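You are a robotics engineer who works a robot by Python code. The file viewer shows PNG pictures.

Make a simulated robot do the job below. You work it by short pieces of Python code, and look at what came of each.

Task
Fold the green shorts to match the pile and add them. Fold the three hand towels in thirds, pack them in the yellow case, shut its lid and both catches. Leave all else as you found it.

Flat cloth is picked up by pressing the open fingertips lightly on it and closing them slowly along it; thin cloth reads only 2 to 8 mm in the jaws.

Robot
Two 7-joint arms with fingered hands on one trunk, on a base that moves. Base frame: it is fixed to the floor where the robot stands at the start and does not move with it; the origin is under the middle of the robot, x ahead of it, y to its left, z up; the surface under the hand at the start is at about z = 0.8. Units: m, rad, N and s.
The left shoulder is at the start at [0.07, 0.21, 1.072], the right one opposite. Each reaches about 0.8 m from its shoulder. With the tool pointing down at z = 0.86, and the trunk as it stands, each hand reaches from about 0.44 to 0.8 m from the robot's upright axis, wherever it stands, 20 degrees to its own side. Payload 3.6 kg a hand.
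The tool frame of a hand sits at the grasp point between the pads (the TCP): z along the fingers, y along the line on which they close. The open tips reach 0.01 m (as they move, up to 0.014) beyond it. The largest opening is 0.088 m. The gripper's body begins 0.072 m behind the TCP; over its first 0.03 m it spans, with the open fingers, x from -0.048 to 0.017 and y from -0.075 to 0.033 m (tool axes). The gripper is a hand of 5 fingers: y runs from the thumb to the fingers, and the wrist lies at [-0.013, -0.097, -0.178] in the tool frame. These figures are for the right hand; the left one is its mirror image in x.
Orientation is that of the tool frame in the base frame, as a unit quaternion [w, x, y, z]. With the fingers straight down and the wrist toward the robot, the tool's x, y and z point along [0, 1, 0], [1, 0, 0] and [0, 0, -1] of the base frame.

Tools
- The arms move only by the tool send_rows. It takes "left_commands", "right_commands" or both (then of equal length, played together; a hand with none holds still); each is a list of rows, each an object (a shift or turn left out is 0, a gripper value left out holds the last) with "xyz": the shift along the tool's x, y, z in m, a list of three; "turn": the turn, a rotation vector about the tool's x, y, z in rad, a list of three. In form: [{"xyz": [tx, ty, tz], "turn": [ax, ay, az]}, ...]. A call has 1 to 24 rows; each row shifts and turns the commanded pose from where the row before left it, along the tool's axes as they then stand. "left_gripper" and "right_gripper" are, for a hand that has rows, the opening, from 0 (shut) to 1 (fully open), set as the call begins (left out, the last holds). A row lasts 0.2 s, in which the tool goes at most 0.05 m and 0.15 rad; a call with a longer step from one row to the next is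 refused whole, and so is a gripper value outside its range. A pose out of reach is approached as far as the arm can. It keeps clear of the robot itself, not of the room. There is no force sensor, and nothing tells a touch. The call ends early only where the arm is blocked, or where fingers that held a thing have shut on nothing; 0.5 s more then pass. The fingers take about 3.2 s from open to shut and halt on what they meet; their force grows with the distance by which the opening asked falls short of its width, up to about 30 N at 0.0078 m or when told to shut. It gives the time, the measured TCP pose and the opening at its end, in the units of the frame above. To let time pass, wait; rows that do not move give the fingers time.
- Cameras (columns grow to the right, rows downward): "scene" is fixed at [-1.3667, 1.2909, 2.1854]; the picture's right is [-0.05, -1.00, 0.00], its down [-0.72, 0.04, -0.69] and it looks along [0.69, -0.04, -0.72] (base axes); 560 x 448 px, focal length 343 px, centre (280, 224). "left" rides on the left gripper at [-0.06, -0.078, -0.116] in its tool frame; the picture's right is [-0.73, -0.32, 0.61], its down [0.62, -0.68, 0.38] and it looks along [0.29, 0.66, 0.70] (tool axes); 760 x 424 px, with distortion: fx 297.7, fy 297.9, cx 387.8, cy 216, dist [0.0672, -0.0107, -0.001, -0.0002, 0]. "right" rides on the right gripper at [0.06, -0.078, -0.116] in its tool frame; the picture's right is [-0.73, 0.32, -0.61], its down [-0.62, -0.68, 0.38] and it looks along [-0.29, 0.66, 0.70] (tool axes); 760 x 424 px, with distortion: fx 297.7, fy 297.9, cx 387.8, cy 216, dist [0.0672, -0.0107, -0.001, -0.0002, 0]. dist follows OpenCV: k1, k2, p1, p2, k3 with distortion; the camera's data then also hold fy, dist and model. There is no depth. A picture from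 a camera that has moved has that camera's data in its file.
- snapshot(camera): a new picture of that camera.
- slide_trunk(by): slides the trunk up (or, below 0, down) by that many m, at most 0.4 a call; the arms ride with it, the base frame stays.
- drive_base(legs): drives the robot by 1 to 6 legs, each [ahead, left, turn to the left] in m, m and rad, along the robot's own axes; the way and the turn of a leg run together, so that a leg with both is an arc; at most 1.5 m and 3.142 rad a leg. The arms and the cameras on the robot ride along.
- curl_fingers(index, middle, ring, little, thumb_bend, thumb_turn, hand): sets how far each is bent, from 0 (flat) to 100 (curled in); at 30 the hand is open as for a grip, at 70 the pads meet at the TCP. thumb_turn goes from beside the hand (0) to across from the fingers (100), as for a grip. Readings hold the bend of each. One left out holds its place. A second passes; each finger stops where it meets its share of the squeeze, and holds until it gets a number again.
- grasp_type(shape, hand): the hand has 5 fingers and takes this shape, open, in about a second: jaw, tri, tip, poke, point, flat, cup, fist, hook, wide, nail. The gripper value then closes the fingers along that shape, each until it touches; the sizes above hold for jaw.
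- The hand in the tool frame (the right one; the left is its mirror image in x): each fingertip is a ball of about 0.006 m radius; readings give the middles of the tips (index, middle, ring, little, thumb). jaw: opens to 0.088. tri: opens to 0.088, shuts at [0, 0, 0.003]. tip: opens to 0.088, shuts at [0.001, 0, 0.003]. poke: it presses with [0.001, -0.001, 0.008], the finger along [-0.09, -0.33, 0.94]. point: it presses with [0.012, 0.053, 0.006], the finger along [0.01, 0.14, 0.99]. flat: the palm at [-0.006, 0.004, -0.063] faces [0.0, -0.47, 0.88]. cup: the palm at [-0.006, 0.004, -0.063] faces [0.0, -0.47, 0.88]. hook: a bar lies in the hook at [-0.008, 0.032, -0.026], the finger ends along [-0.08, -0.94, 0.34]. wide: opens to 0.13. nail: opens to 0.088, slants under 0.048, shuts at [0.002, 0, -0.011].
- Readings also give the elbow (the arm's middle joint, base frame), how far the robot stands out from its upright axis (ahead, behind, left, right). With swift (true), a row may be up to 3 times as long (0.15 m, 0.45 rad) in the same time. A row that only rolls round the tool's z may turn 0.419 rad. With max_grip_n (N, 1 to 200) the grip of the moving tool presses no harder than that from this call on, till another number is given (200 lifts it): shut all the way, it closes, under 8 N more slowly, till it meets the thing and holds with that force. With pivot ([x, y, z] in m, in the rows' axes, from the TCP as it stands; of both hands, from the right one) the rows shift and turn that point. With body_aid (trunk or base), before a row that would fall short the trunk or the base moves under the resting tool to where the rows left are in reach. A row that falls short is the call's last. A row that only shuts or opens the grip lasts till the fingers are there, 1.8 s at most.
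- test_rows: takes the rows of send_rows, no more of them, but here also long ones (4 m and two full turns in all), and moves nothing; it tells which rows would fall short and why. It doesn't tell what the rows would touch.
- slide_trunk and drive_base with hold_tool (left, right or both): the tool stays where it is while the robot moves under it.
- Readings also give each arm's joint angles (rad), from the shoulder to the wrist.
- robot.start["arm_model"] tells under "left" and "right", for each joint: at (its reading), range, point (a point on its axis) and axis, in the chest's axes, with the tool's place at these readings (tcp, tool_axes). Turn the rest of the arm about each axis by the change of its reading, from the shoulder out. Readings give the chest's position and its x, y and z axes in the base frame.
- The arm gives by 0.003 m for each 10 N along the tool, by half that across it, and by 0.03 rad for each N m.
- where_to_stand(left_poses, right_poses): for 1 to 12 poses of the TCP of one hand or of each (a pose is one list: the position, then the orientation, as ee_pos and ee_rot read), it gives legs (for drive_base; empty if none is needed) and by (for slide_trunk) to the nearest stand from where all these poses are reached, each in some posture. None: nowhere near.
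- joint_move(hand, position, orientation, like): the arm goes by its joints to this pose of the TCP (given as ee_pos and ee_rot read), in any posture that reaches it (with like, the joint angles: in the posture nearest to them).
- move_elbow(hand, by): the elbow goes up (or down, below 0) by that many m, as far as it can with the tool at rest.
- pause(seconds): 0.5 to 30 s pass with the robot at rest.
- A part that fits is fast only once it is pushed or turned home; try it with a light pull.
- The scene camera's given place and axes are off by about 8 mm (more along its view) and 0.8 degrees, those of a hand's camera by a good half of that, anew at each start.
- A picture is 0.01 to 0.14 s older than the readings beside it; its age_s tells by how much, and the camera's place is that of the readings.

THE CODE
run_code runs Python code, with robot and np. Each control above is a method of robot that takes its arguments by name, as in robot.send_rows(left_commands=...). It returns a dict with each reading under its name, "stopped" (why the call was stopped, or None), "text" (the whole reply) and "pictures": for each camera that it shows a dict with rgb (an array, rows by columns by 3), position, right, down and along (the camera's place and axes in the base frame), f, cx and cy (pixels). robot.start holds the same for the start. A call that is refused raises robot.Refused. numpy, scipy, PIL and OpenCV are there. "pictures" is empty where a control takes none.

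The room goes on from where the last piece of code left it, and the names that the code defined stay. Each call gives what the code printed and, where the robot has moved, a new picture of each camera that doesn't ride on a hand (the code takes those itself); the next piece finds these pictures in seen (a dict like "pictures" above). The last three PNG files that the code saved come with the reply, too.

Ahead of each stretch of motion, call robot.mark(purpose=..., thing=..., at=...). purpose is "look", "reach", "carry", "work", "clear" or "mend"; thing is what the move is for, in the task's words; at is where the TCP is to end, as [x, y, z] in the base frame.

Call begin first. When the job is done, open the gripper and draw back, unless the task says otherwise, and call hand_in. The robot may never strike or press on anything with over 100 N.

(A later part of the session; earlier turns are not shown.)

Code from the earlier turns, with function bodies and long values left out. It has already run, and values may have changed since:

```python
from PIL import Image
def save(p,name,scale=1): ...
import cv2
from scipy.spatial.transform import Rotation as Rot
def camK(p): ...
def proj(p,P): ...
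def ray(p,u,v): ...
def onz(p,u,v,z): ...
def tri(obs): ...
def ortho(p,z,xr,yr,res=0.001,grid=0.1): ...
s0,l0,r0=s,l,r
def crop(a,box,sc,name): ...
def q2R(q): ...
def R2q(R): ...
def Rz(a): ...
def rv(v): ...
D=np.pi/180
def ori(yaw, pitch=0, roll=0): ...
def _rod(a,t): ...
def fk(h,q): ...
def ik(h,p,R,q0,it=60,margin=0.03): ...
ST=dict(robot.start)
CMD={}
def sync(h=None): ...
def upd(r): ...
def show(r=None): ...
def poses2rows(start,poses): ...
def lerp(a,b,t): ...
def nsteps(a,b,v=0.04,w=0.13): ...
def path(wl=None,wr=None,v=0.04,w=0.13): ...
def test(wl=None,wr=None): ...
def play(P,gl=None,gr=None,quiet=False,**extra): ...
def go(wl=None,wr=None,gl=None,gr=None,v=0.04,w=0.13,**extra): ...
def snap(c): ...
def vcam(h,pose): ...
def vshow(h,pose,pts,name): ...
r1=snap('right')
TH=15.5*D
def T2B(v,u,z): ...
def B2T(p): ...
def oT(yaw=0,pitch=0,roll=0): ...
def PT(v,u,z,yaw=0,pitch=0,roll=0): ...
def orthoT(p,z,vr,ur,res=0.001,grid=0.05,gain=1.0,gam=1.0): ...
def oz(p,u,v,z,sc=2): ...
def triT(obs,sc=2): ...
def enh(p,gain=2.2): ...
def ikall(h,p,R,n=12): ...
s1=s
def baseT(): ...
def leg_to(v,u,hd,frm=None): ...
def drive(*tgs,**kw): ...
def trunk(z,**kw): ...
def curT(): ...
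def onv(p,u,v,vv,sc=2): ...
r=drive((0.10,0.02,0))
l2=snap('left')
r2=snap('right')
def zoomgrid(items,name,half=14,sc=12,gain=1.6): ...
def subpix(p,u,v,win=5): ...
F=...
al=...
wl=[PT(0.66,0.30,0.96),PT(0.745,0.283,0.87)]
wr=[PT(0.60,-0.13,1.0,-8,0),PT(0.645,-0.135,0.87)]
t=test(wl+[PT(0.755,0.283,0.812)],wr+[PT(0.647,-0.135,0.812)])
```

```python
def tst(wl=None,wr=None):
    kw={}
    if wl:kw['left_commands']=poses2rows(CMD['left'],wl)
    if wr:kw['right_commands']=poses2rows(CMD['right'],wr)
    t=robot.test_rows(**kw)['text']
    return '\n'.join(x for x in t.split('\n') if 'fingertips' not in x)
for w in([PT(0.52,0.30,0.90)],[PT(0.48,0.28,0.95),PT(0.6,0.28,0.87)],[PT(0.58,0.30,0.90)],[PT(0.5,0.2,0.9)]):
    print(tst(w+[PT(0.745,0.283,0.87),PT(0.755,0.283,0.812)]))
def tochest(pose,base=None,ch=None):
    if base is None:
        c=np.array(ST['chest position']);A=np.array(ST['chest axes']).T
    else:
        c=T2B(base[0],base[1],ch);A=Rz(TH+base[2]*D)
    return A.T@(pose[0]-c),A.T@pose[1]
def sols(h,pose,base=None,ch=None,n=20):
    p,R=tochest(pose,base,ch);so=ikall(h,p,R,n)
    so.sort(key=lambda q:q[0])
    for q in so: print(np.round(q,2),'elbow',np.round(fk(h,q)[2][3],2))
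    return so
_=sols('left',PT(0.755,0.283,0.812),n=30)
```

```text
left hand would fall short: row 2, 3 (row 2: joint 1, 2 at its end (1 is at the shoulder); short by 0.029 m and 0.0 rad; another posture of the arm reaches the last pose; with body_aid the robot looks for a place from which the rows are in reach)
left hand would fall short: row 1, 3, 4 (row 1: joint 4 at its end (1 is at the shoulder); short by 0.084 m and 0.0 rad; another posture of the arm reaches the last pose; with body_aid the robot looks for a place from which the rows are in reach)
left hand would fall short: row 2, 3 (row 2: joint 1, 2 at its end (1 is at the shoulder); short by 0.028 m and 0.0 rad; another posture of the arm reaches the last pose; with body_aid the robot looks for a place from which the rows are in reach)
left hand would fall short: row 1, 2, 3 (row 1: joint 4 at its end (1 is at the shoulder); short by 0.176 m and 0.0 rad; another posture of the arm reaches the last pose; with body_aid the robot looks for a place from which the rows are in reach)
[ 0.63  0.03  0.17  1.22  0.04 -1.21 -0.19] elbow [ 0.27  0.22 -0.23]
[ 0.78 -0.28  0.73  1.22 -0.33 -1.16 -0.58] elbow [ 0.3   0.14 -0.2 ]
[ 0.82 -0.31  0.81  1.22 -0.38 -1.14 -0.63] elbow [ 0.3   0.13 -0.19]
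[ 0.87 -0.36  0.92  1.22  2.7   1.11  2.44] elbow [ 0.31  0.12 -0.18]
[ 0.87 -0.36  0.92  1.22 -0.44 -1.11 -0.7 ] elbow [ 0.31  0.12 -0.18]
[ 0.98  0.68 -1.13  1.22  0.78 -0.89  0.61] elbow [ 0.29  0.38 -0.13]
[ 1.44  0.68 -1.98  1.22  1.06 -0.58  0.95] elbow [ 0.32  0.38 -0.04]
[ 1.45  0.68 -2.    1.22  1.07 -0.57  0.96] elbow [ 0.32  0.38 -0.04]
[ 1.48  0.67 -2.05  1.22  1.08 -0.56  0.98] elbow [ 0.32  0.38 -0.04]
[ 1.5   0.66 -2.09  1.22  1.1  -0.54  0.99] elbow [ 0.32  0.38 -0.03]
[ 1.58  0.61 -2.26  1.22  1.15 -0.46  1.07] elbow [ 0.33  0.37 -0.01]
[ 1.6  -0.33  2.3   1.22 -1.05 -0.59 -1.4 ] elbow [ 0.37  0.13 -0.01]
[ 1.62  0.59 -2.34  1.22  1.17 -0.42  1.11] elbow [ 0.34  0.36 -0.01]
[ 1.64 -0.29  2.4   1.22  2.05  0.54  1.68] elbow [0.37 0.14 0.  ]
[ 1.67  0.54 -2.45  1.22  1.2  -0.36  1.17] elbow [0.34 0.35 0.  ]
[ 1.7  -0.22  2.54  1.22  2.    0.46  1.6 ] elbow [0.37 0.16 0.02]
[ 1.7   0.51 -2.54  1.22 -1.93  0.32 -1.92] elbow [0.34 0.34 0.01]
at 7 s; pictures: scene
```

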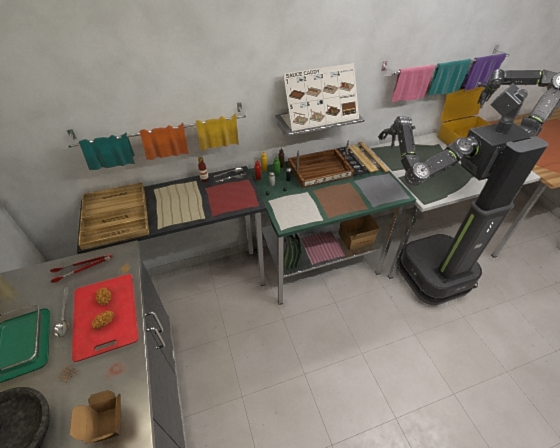

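```python
def chest2T(p):
    c=np.array(ST['chest position']);A=np.array(ST['chest axes']).T
    return B2T(c+A@p)
def jpath(h,pose,like,n=8):
    p,R=tochest(pose);q,e=ik(h,p,R,like,it=200);q0=np.array(ST[h+'_joint angles'])
    print('goal',np.round(q,2),round(e,4))
    for t in np.linspace(0,1,n+1):
        pp,RR,P,A=fk(h,q0*(1-t)+q*t)
        print(round(t,2),'tcp',np.round(chest2T(pp),2),'wrist',np.round(chest2T(P[5]),2),'elb',np.round(chest2T(P[3]),2),'z',np.round(B2T(np.array(ST['chest axes']).T@RR[:,2]),2))
    return q
qg=jpath('left',PT(0.66,0.29,0.93),[1.0,0.95,-1.0,1.7,1.0,-1.2,0.5])
```

```text
goal [ 0.96  1.01 -0.99  1.86  0.84 -1.23  0.78] 0.0001
0.0 tcp [0.45 0.47 1.09] wrist [0.35 0.48 1.27] elb [0.1  0.53 1.14] z [ 0.  0. -1.]
0.12 tcp [0.47 0.47 1.06] wrist [0.37 0.49 1.24] elb [0.11 0.52 1.11] z [ 0.  -0.1 -1. ]
0.25 tcp [0.49 0.46 1.02] wrist [0.39 0.49 1.2 ] elb [0.13 0.52 1.08] z [ 0.   -0.18 -0.98]
0.38 tcp [0.52 0.44 0.99] wrist [0.42 0.48 1.17] elb [0.15 0.51 1.06] z [-0.01 -0.24 -0.97]
0.5 tcp [0.55 0.41 0.97] wrist [0.46 0.45 1.14] elb [0.19 0.51 1.04] z [-0.02 -0.27 -0.96]
0.62 tcp [0.58 0.37 0.95] wrist [0.49 0.42 1.12] elb [0.22 0.5  1.03] z [-0.04 -0.27 -0.96]
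0.75 tcp [0.61 0.33 0.94] wrist [0.52 0.38 1.11] elb [0.26 0.49 1.04] z [-0.05 -0.22 -0.98]
0.88 tcp [0.64 0.31 0.93] wrist [0.55 0.34 1.11] elb [0.3  0.48 1.05] z [-0.04 -0.13 -0.99]
1.0 tcp [0.66 0.29 0.93] wrist [0.56 0.3  1.11] elb [0.33 0.48 1.08] z [ 0. -0. -1.]
at 7 s; pictures: none, as the robot has not moved
```

```python
def jmove(h,pose,like):
    r=upd(robot.joint_move(hand=h,position=[float(x) for x in pose[0]],orientation=R2q(pose[1]),like=[float(x) for x in like]))
    CMD[h]=pose;show();return r
robot.mark(purpose='reach',thing='green shorts',at=[float(x) for x in T2B(0.755,0.283,0.815)])
jmove('left',PT(0.66,0.29,0.93),qg)
l3=snap('left')
wl=[PT(0.70,0.286,0.90),PT(0.745,0.283,0.86)]
wr=[PT(0.60,-0.13,1.0,-8,0),PT(0.645,-0.135,0.86)]
t=tst(wl+[PT(0.755,0.283,0.812)],wr+[PT(0.647,-0.135,0.812)]);print(t)
if 'short' not in t:
    go(wl,wr,gl=0.52,gr=0.52,v=0.045)
    print(ST['left_fingertips'],ST['right_fingertips'],ST['left_bend'])
    l4=snap('left');r4=snap('right');save(l4,'l.png',2);save(r4,'r.png',2)
```

```text
t 11.2 stopped None base [0.0949, 0.0453, 0.273] chest [0.0956, 0.0469, 1.1689]
  left [0.5584 0.4562 0.9303] err [-0.0001  0.0004  0.0003] rot 0.004 open 0.0877 q [0.935, 1.009, -0.949, 1.876, 0.836, -1.25, 0.778] elb [0.1899, 0.547, 1.074]
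  right [ 0.5562 -0.0549  1.1787] err [ 0.001   0.     -0.0003] rot 0.002 open 0.0877 q [2.875, 0.735, -2.424, 2.084, -1.21, 1.415, -1.536] elb [0.35, -0.3, 1.395]
every row is in reach
t 14.3 stopped None base [0.0949, 0.0453, 0.273] chest [0.0966, 0.0471, 1.1681]
  left [0.6425 0.4717 0.86  ] err [ 0.0002 -0.0001  0.    ] rot 0.004 open 0.0467 q [0.965, 0.738, -1.014, 1.398, 0.766, -1.058, 0.613] elb [0.255, 0.505, 1.042]
  right [0.6584 0.0435 0.8599] err [ 0.0008  0.0012 -0.0001] rot 0.004 open 0.0467 q [1.731, 0.681, -2.206, 1.888, -2.398, 0.918, -1.503] elb [0.507, -0.238, 1.192]
[[-0.0049, 0.0294, 0.0045], [0.0083, 0.0288, 0.0026], [0.0238, 0.0292, -0.0001], [0.0355, 0.0316, -0.0093], [-0.0001, -0.0288, 0.0029]] [[0.0047, 0.0284, 0.0042], [-0.0084, 0.0289, 0.0027], [-0.023, 0.0293, -0.0001], [-0.0359, 0.0311, -0.0098], [-0.0003, -0.0299, 0.0032]] [49.0, 49.0, 49.0, 50.0, 49.0, 100.0]
at 14 s; pictures: scene, l.png, r.png
```

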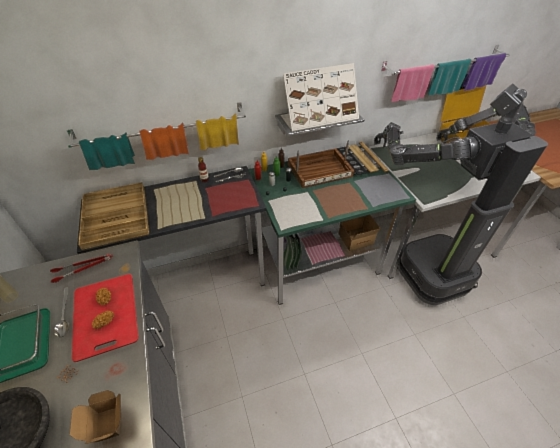

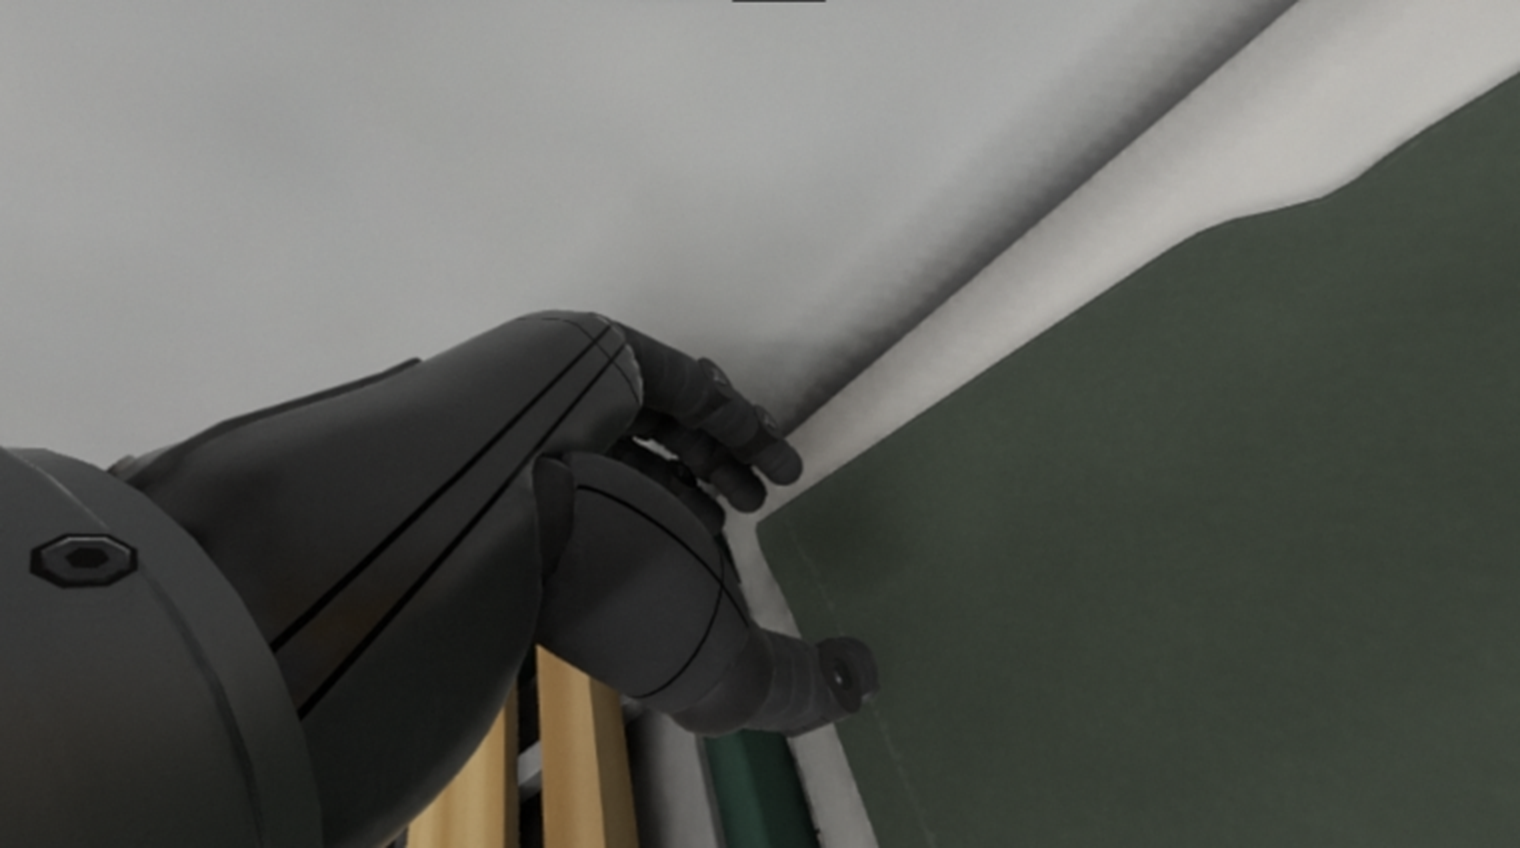

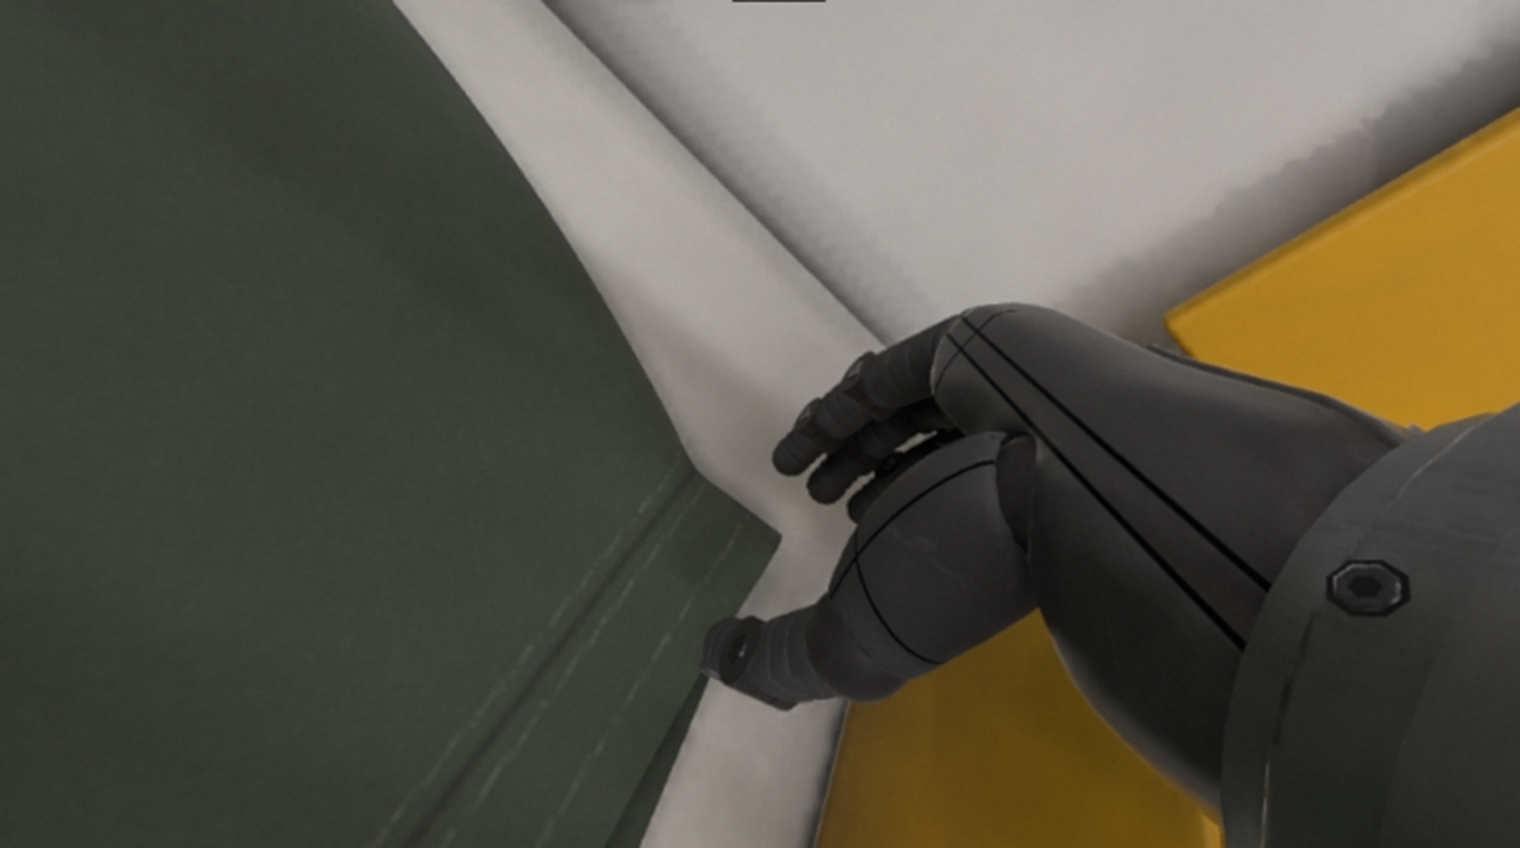

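```python
from scipy.optimize import least_squares
def tipsB(h,st=None):
    st=st or ST
    return np.array(st[h+'_ee_pos'])+np.array(st[h+'_fingertips'])@q2R(st[h+'_ee_rot']).T
for h,p in(('left',l4),('right',r4)): print(h,np.round(proj(p,tipsB(h))*2))
F['hemO']+=[subpix(l4,757,523,3)]
F['waist']+=[subpix(r4,782,537,3)]
save(l3,'l.png',2)
zoomgrid([(l4,*(proj(l4,tipsB('left'))[i]*2)) for i in(0,1)]+[(r4,*(proj(r4,tipsB('right'))[i]*2)) for i in(0,1)]+[(l0,*(proj(l0,tipsB('left',robot.start))[i]*2)) for i in(0,4)]+[(r0,*(proj(r0,tipsB('right',robot.start))[i]*2)) for i in(0,4)],'a.png',half=20,sc=8,gain=2)
for k in('hemO','waist'):
    o=F[k];print(k,triT(o),triT([o[0],o[2]]),triT([o[1],o[2]]))
```

```text
left [[775. 453.]
 [739. 481.]
 [695. 508.]
 [643. 517.]
 [840. 650.]]
right [[783. 459.]
 [819. 483.]
 [860. 509.]
 [916. 520.]
 [719. 658.]]
hemO (array([0.7923, 0.3162, 0.8063]), [0.0019, 0.002, 0.0039]) (array([0.7953, 0.3175, 0.8046]), [0.0028, 0.0028]) (array([0.7916, 0.3162, 0.8084]), [0.0029, 0.0029])
waist (array([ 0.6834, -0.1655,  0.8099]), [0.0009, 0.0038, 0.0034]) (array([ 0.6886, -0.1671,  0.8047]), [0.0015, 0.0015]) (array([ 0.6835, -0.1656,  0.8089]), [0.0036, 0.0036])
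at 14 s; pictures: l.png, a.png
```

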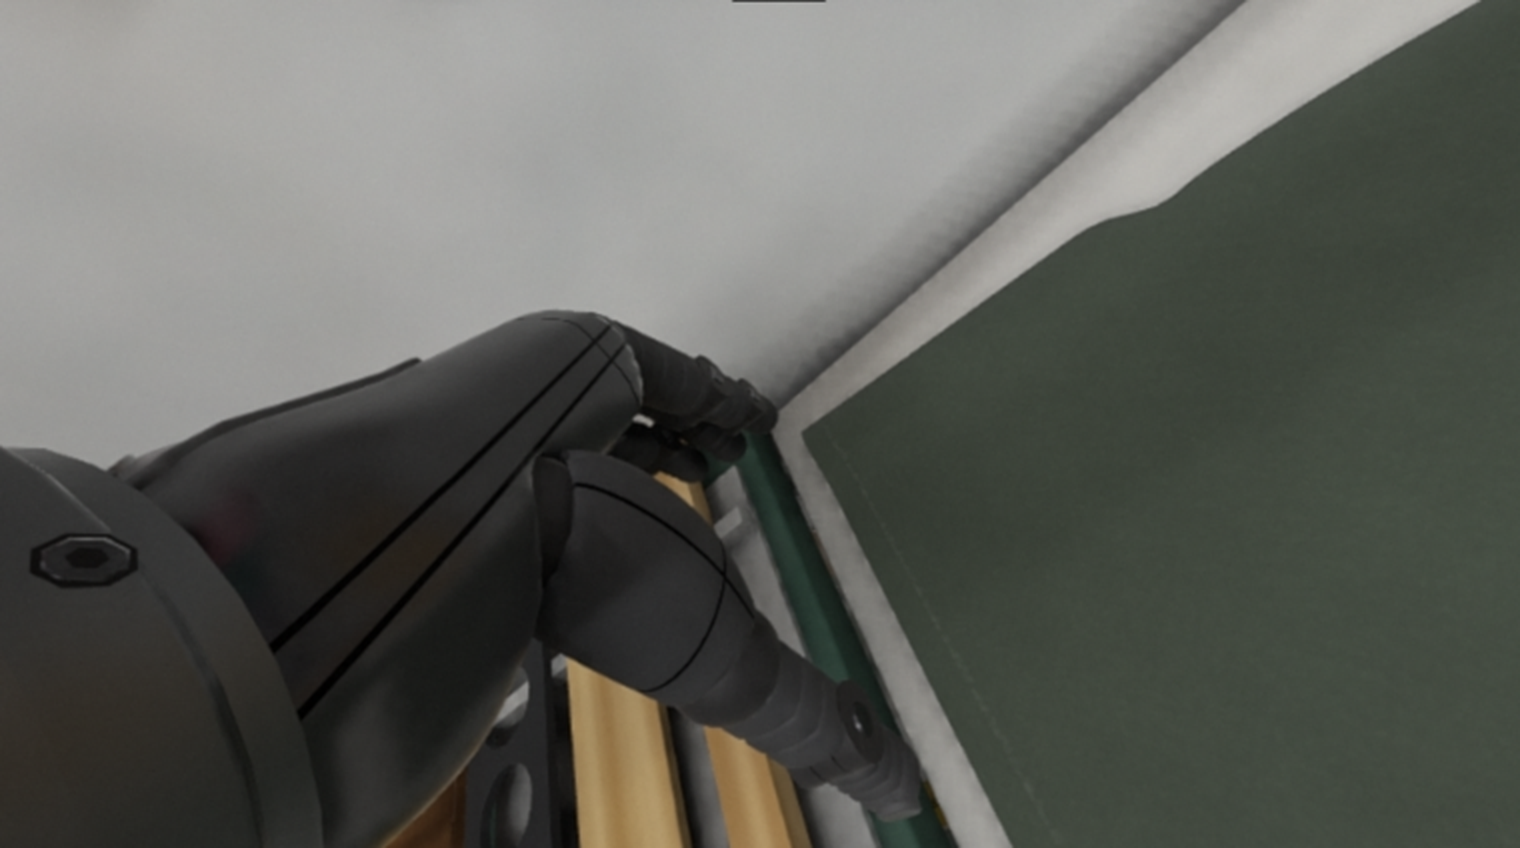

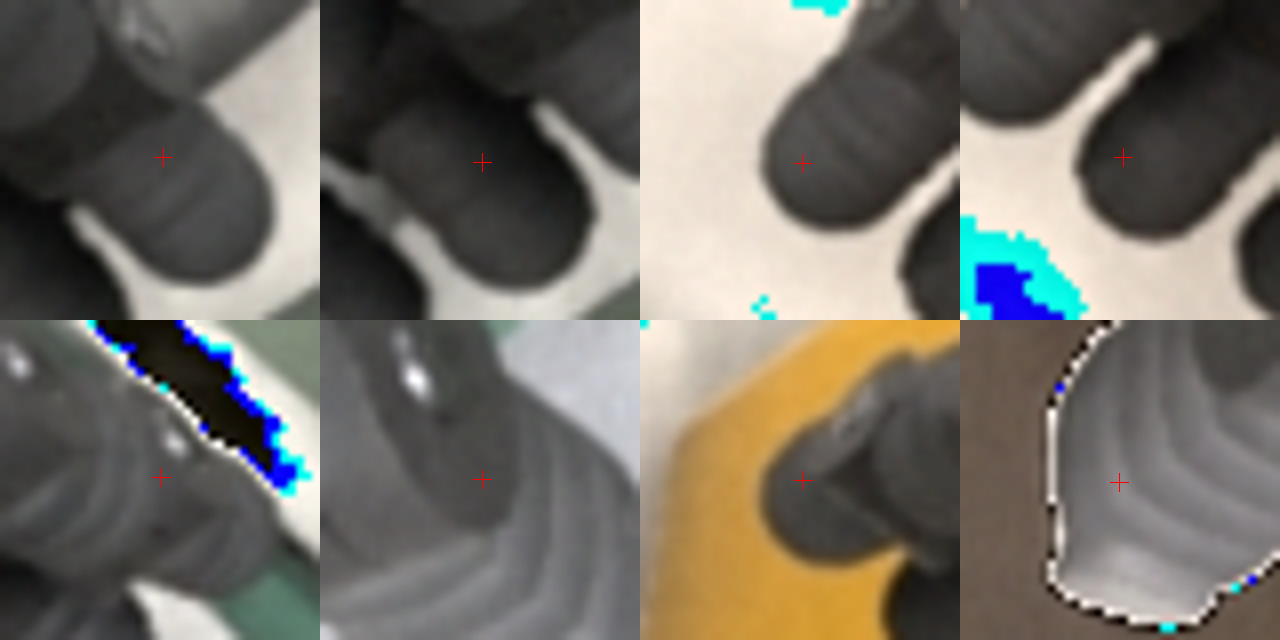

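```python
def enh(p,gain=2.2): return np.clip(p['rgb'].astype(float)*gain,0,255).astype(np.uint8)
for n,h in((l0,'left'),(l2,'left'),(l3,'left'),(l4,'left'),(r0,'right'),(r1,'right'),(r2,'right'),(r4,'right')): n['h']=h
CAL={'left':np.zeros(6),'right':np.zeros(6)}
def fix(p,c=None):
    if 'h' not in p: return p
    c=CAL[p['h']] if c is None else c
    raw=p.get('raw',p)
    R=np.array([raw['right'],raw['down'],raw['along']])
    Rn=rv(c[3:]).T@R
    d=dict(p);d['raw']={k:raw[k] for k in('position','right','down','along')}
    d.update(position=np.array(raw['position'])+R.T@c[:3],right=Rn[0],down=Rn[1],along=Rn[2]);return d
F['hemO']=F['hemO'][:3]+[subpix(l3,803,432,3)]
def notch(p,u,v): return (p,u,v)
F['tabc']=[subpix(l0,711,345,3),subpix(l2,945,216,3),(l3,773,412)]
TIP=[]
for h,p,offs in(('left',l4,[(4.4,6.7),(4.5,6.2)]),('right',r4,[(4.1,0),(3.8,1.0)])):
    B=tipsB(h)
    for i,o in enumerate(offs): TIP.append((p,B[i],proj(p,B[i])[0]+o))
F['pinL']=[(r0,863,752),(r1,266,229),(r2,598,542)]
keys=['hemO','hemI','hemN','gray','waist','pile','pinL']
def bundle(keys,extra=None):
    X0=np.array([tri([(p,u/2,v/2) for p,u,v in F[k]])[0] for k in keys])
    def res(x):
        c={'left':x[:6],'right':x[6:12]};X=x[12:].reshape(-1,3);r=[]
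        for k,P in zip(keys,X):
            for p,u,v in F[k]: r+=list((proj(fix(p,c[p['h']]),P)[0]-[u/2,v/2])/1.0)
        for p,P,uv in TIP: r+=list((proj(fix(p,c[p['h']]),P)[0]-uv)/1.2)
        r+=list(x[:12]/np.tile([0.003]*3+[0.0055]*3,2))
        if extra: r+=extra(dict(zip(keys,X)))
        return np.array(r)
    o=least_squares(res,np.r_[np.zeros(12),X0.ravel()],x_scale=0.003)
    CAL['left']=o.x[:6];CAL['right']=o.x[6:12]
    print(np.round(o.x[:12],4),'rms',np.sqrt(np.mean(o.fun**2)))
    for k,P in zip(keys,o.x[12:].reshape(-1,3)):print(k,np.round(B2T(P),4))
    return o
o=bundle(keys)
o=bundle(keys,lambda X:[(X[k][2]-X['hemO'][2])/0.0015 for k in('hemI','hemN','waist')])
print('table back edge',oz(fix(l4),1100,170,0.8),oz(fix(r4),720,180,0.8),oz(fix(r2),200,162,0.8))
```

```text
[-0.001  -0.0031 -0.0003  0.0029 -0.0095 -0.0046 -0.0012  0.0002 -0.0027
  0.0036 -0.0069  0.0021] rms 0.5243530722233984
hemO [0.798  0.3176 0.8115]
hemI [0.5183 0.3181 0.8033]
hemN [0.4504 0.3185 0.805 ]
gray [0.4862 0.3686 0.8227]
waist [ 0.6841 -0.161   0.8091]
pile [ 0.4676 -0.2138  0.8008]
pinL [ 0.5519 -0.2492  0.8691]
[-0.0011 -0.0037 -0.0014 -0.0005 -0.0083 -0.0048 -0.0012  0.0002 -0.0028
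  0.0036 -0.007   0.002 ] rms 0.5524659311833499
hemO [0.799  0.3185 0.8094]
hemI [0.515  0.3186 0.809 ]
hemN [0.4484 0.3186 0.8091]
gray [0.4845 0.3685 0.8244]
waist [ 0.6839 -0.1609  0.8094]
pile [ 0.4675 -0.2137  0.8009]
pinL [ 0.5518 -0.2491  0.8692]
table back edge [0.8333 0.1485 0.8   ] [ 0.8363 -0.0587  0.8   ] [ 0.8355 -0.0143  0.8   ]
at 14 s; pictures: none, as the robot has not moved
```

```python
def cam(h):
    p=snap(h);p['h']=h;return fix(p)
def stat():
    for h in('left','right'):
        e=B2T(np.array(ST[h+'_ee_pos'])-CMD[h][0]);R=q2R(ST[h+'_ee_rot'])
        print(h,np.round(B2T(ST[h+'_ee_pos']),4),'err',np.round(e,4),'rot',np.round(Rot.from_matrix(CMD[h][1].T@R).as_rotvec(),3),'op',ST[h+'_opening'],'tips',[ST[h+'_fingertips'][i] for i in(0,1,4)])
go([PT(0.760,0.285,0.835),PT(0.760,0.285,0.819)],[PT(0.648,-0.131,0.835),PT(0.648,-0.131,0.819)],v=[0.02,0.008],quiet=True);stat()
go([PT(0.760,0.285,0.816)],[PT(0.648,-0.131,0.816)],quiet=True);stat()
go([PT(0.760,0.285,0.813)],[PT(0.648,-0.131,0.813)],quiet=True);stat()
l5=cam('left');r5=cam('right')
def hands(l,r,name,box=(290,140,520,400),sc=3,gain=1.7):
    a=[np.array(Image.fromarray(enh(p,gain)).crop(box).resize(((box[2]-box[0])*sc,(box[3]-box[1])*sc),Image.BICUBIC)) for p in(l,r)]
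    Image.fromarray(np.hstack(a)).save(name)
hands(l5,r5,'a.png')
```

```text
left [0.7603 0.2851 0.819 ] err [0.0003 0.0001 0.    ] rot [ 0.006  0.001 -0.   ] op 0.0467 tips [[-0.0049, 0.0294, 0.0045], [0.0083, 0.0288, 0.0026], [-0.0001, -0.0288, 0.0029]]
right [ 0.6494 -0.1308  0.8182] err [ 0.0014  0.0002 -0.0008] rot [ 0.002 -0.004 -0.   ] op 0.0467 tips [[0.0047, 0.0284, 0.0042], [-0.0084, 0.0289, 0.0027], [-0.0003, -0.0299, 0.0032]]
left [0.7601 0.2845 0.8159] err [ 0.0001 -0.0005 -0.0001] rot [0.004 0.002 0.002] op 0.0467 tips [[-0.0049, 0.0294, 0.0045], [0.0083, 0.0288, 0.0026], [-0.0001, -0.0288, 0.0029]]
right [ 0.6493 -0.1302  0.8158] err [ 0.0013  0.0008 -0.0002] rot [ 0.002 -0.004 -0.   ] op 0.0467 tips [[0.0047, 0.0284, 0.0042], [-0.0084, 0.0289, 0.0027], [-0.0003, -0.0299, 0.0032]]
left [0.7603 0.2846 0.8131] err [ 0.0003 -0.0004  0.0001] rot [0.004 0.002 0.002] op 0.0467 tips [[-0.0049, 0.0294, 0.0045], [0.0083, 0.0288, 0.0026], [-0.0001, -0.0288, 0.0029]]
right [ 0.6492 -0.1305  0.8134] err [0.0012 0.0005 0.0004] rot [ 0.    -0.003 -0.   ] op 0.0467 tips [[0.0047, 0.0284, 0.0042], [-0.0084, 0.0289, 0.0027], [-0.0003, -0.0299, 0.0032]]
at 17 s; pictures: scene, a.png
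```

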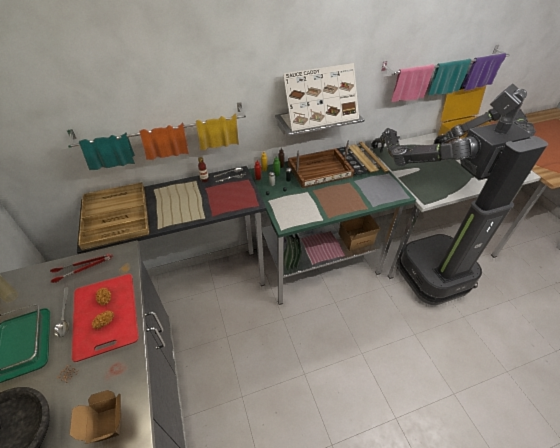

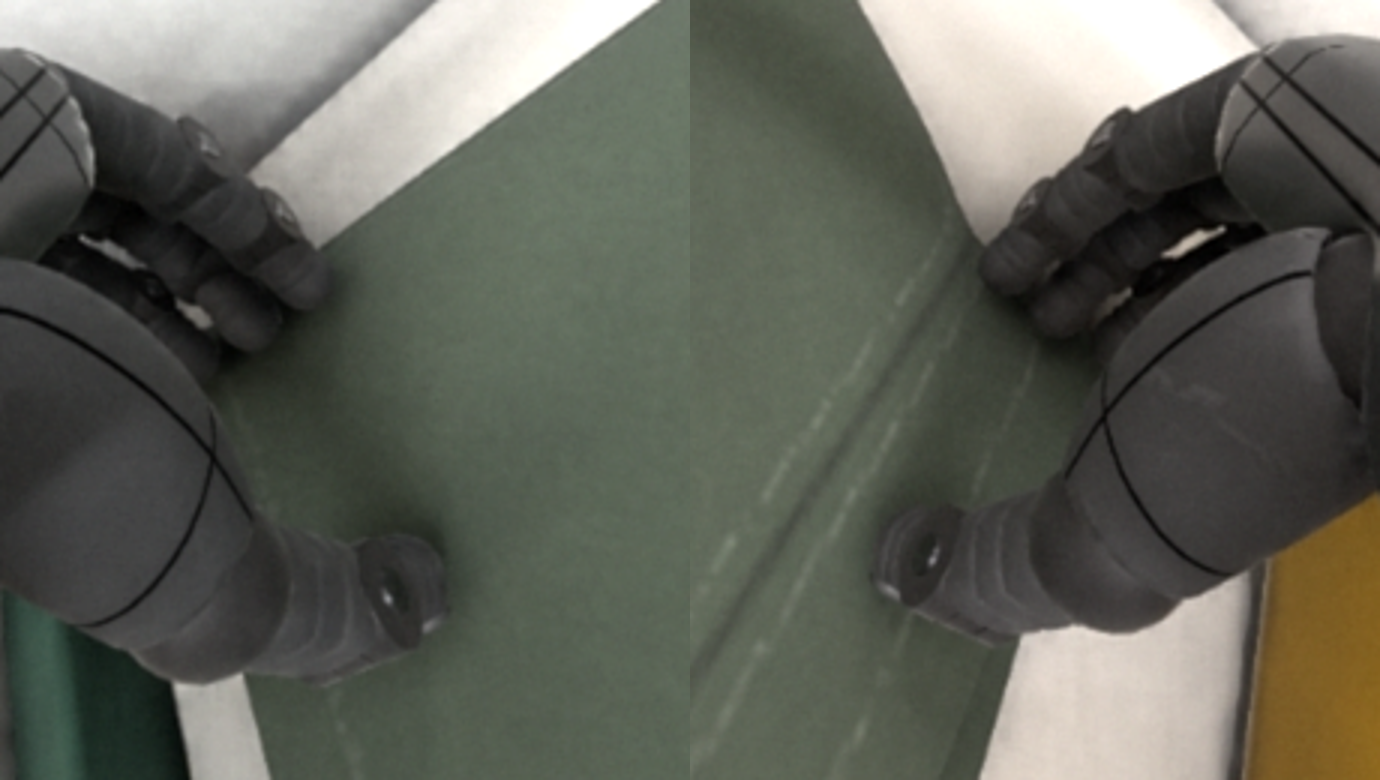

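```python
go([PT(0.760,0.285,0.810)],[PT(0.648,-0.131,0.810)],quiet=True);stat()
if max(abs(ST[h+'_ee_pos'][2]-0.810) for h in('left','right'))<0.0008:
    go([PT(0.760,0.285,0.8075)],[PT(0.648,-0.131,0.8075)],quiet=True);stat()
l6=cam('left');r6=cam('right');hands(l6,r6,'a.png')
```

```text
left [0.7602 0.2849 0.8113] err [ 0.0002 -0.0001  0.0013] rot [ 0.001  0.002 -0.   ] op 0.0464 tips [[-0.0049, 0.0294, 0.0045], [0.0083, 0.0288, 0.0026], [-0.0001, -0.0288, 0.0029]]
right [ 0.6492 -0.1303  0.812 ] err [0.0012 0.0007 0.002 ] rot [-0.002 -0.003 -0.   ] op 0.0467 tips [[0.0047, 0.0284, 0.0042], [-0.0084, 0.0289, 0.0027], [-0.0006, -0.0294, 0.0022]]
at 18 s; pictures: scene, a.png
```

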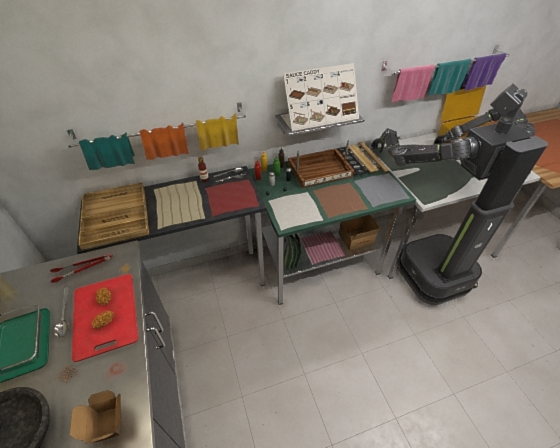

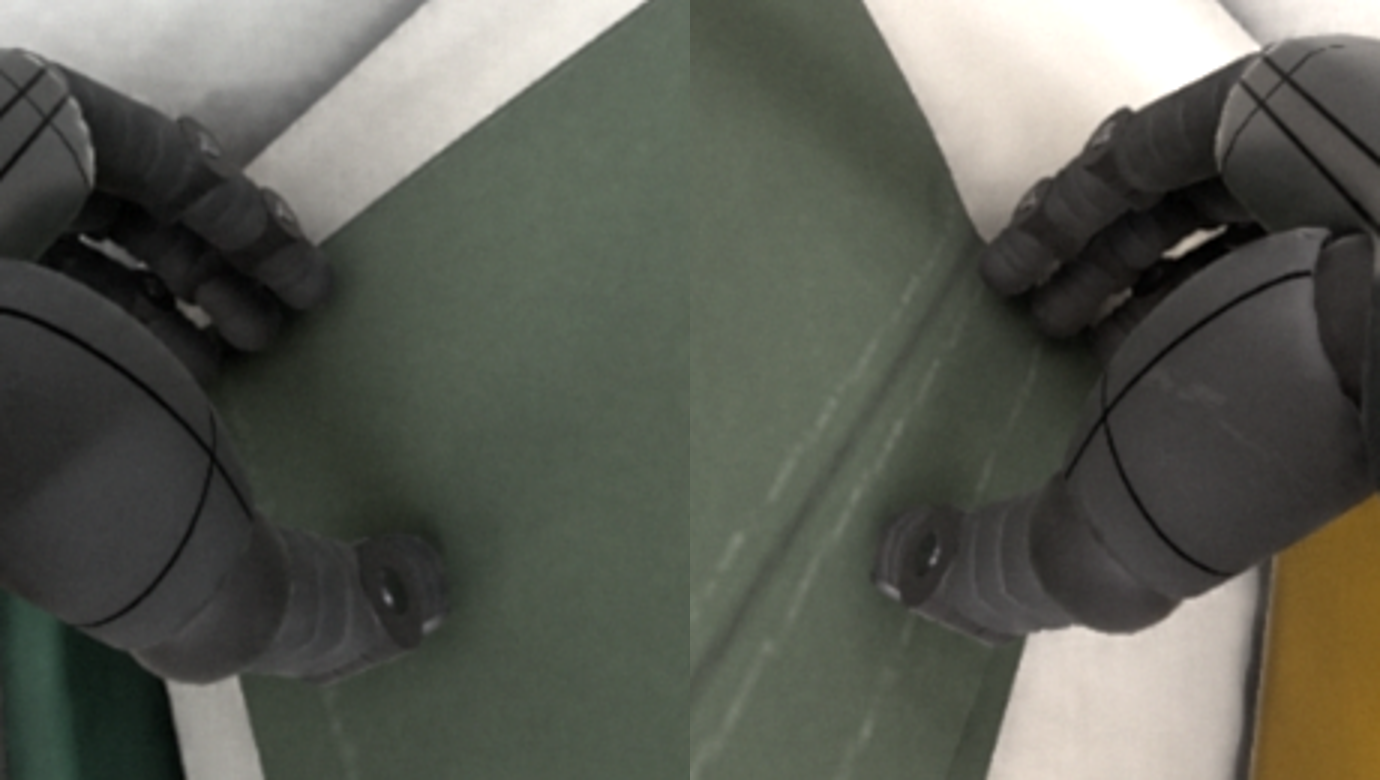

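```python
def pinch(hs,slide=0.016,dz=-0.001,n=9,hold=3,**kw):
    P={}
    for h in hs:
        p,R=CMD[h];d=-R[:,1]*slide+np.array([0,0,dz])
        P[h]=[(p+d*min(1,(k+1)/n),R) for k in range(n+hold)]
    return play(P,0.0,0.0,quiet=True,**kw)
pinch(['left','right']);stat()
l7=cam('left');r7=cam('right');hands(l7,r7,'a.png')
```

```text
left [0.7434 0.2855 0.8121] err [-0.0006  0.0005  0.0031] rot [ 0.001  0.002 -0.   ] op 0.0 tips [[-0.0055, 0.0007, 0.0023], [0.0095, 0.0002, 0.0036], [-0.0026, -0.0105, 0.0035]]
right [ 0.6327 -0.1296  0.8129] err [0.0007 0.0014 0.0039] rot [-0.001 -0.002 -0.002] op 0.0 tips [[0.0049, 0.0027, 0.0041], [-0.0089, 0.0037, 0.004], [-0.0002, -0.0128, 0.0031]]
at 21 s; pictures: scene, a.png
```

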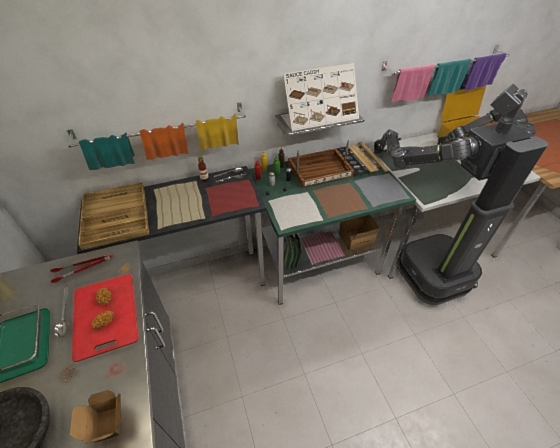

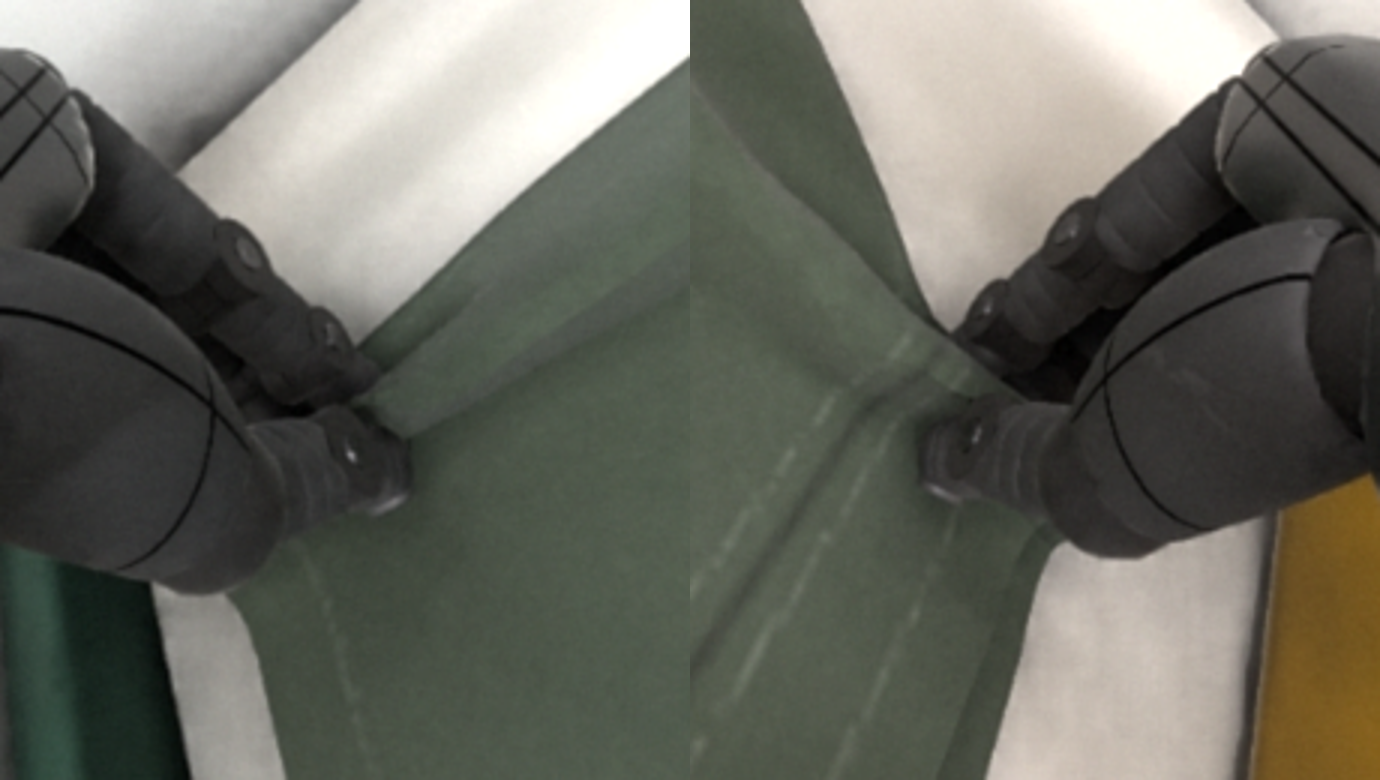

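```python
Z0=0.812
robot.mark(purpose='work',thing='green shorts',at=[float(x) for x in T2B(0.235,0.285,0.835)])
wl=[PT(0.735,0.285,Z0+0.03),PT(0.675,0.285,Z0+0.115,0,8),PT(0.595,0.285,Z0+0.17,0,15)]
wr=[PT(0.630,-0.131,Z0+0.02),PT(0.612,-0.131,Z0+0.045,0,8),PT(0.590,-0.131,Z0+0.062,0,15)]
print(tst(wl,wr))
go(wl,wr,v=[0.012,0.025,0.025],quiet=True);stat()
l8=cam('left');r8=cam('right');save(l8,'l.png',2);save(r8,'r.png',2)
```

```text
every row is in reach
left [0.5953 0.2852 0.9818] err [ 0.0003  0.0002 -0.0002] rot [-0.  0.  0.] op 0.0 tips [[-0.0051, 0.0012, 0.0027], [0.0099, -0.0006, 0.002], [-0.0028, -0.0097, 0.0019]]
right [ 0.5913 -0.1283  0.8755] err [0.0013 0.0027 0.0015] rot [ 0.009 -0.005  0.004] op 0.0 tips [[0.0046, 0.0042, 0.0044], [-0.0103, 0.0028, 0.0038], [0.0, -0.0113, 0.0034]]
at 24 s; pictures: scene, l.png, r.png
```

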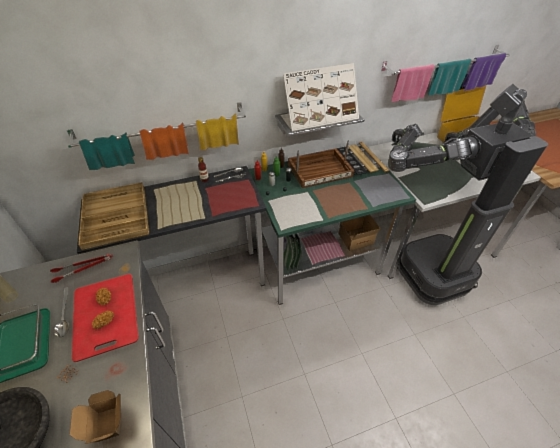

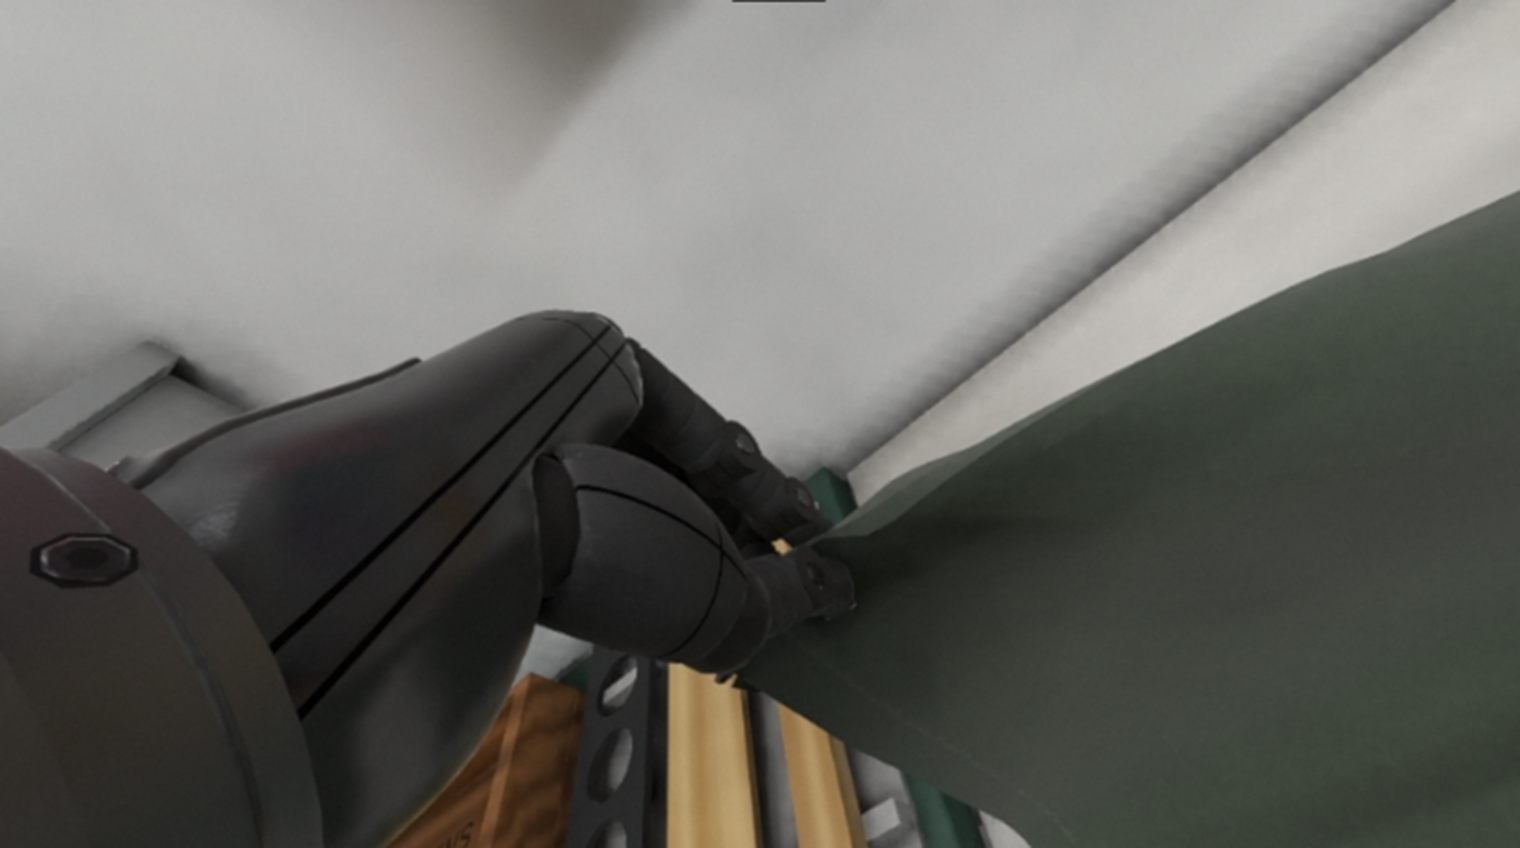

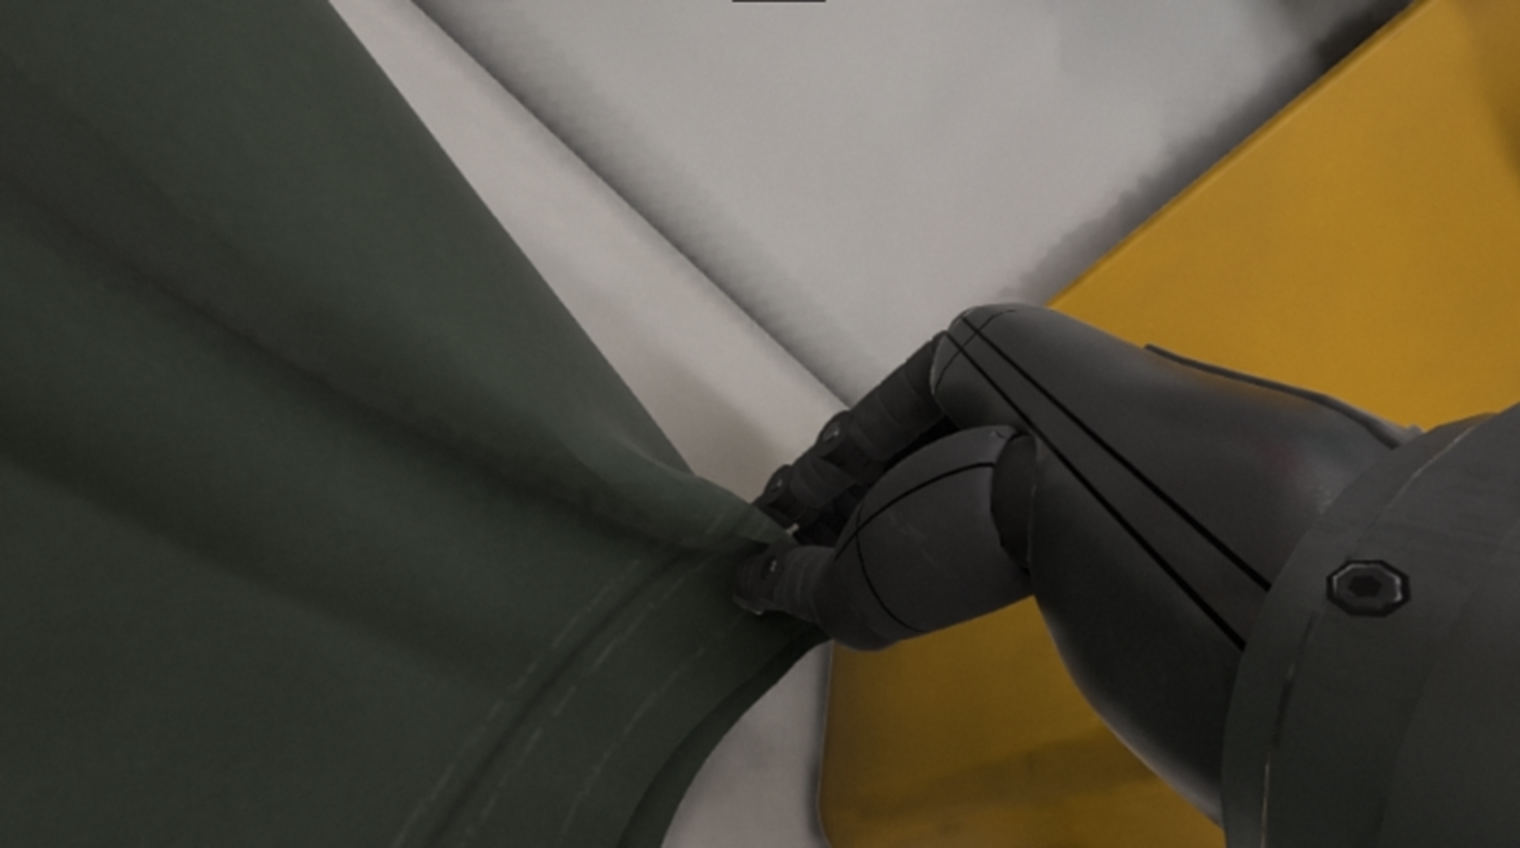

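```python
r=upd(robot.drive_base(legs=[[-0.22,0,0]]));sync();print(r['stopped'],baseT());curT()
l9=cam('left');r9=cam('right');save(l9,'l.png',2);save(r9,'r.png',2)
s=snap('scene');crop(s['rgb'],(360,100,520,240),7,'a.png')
```

```text
None [-0.12214888  0.01644081 -0.03013953]
left [0.375  0.2836 0.9818] open 0.0
right [ 0.3708 -0.1295  0.875 ] open 0.0
at 27 s; pictures: scene, l.png, r.png, a.png
```

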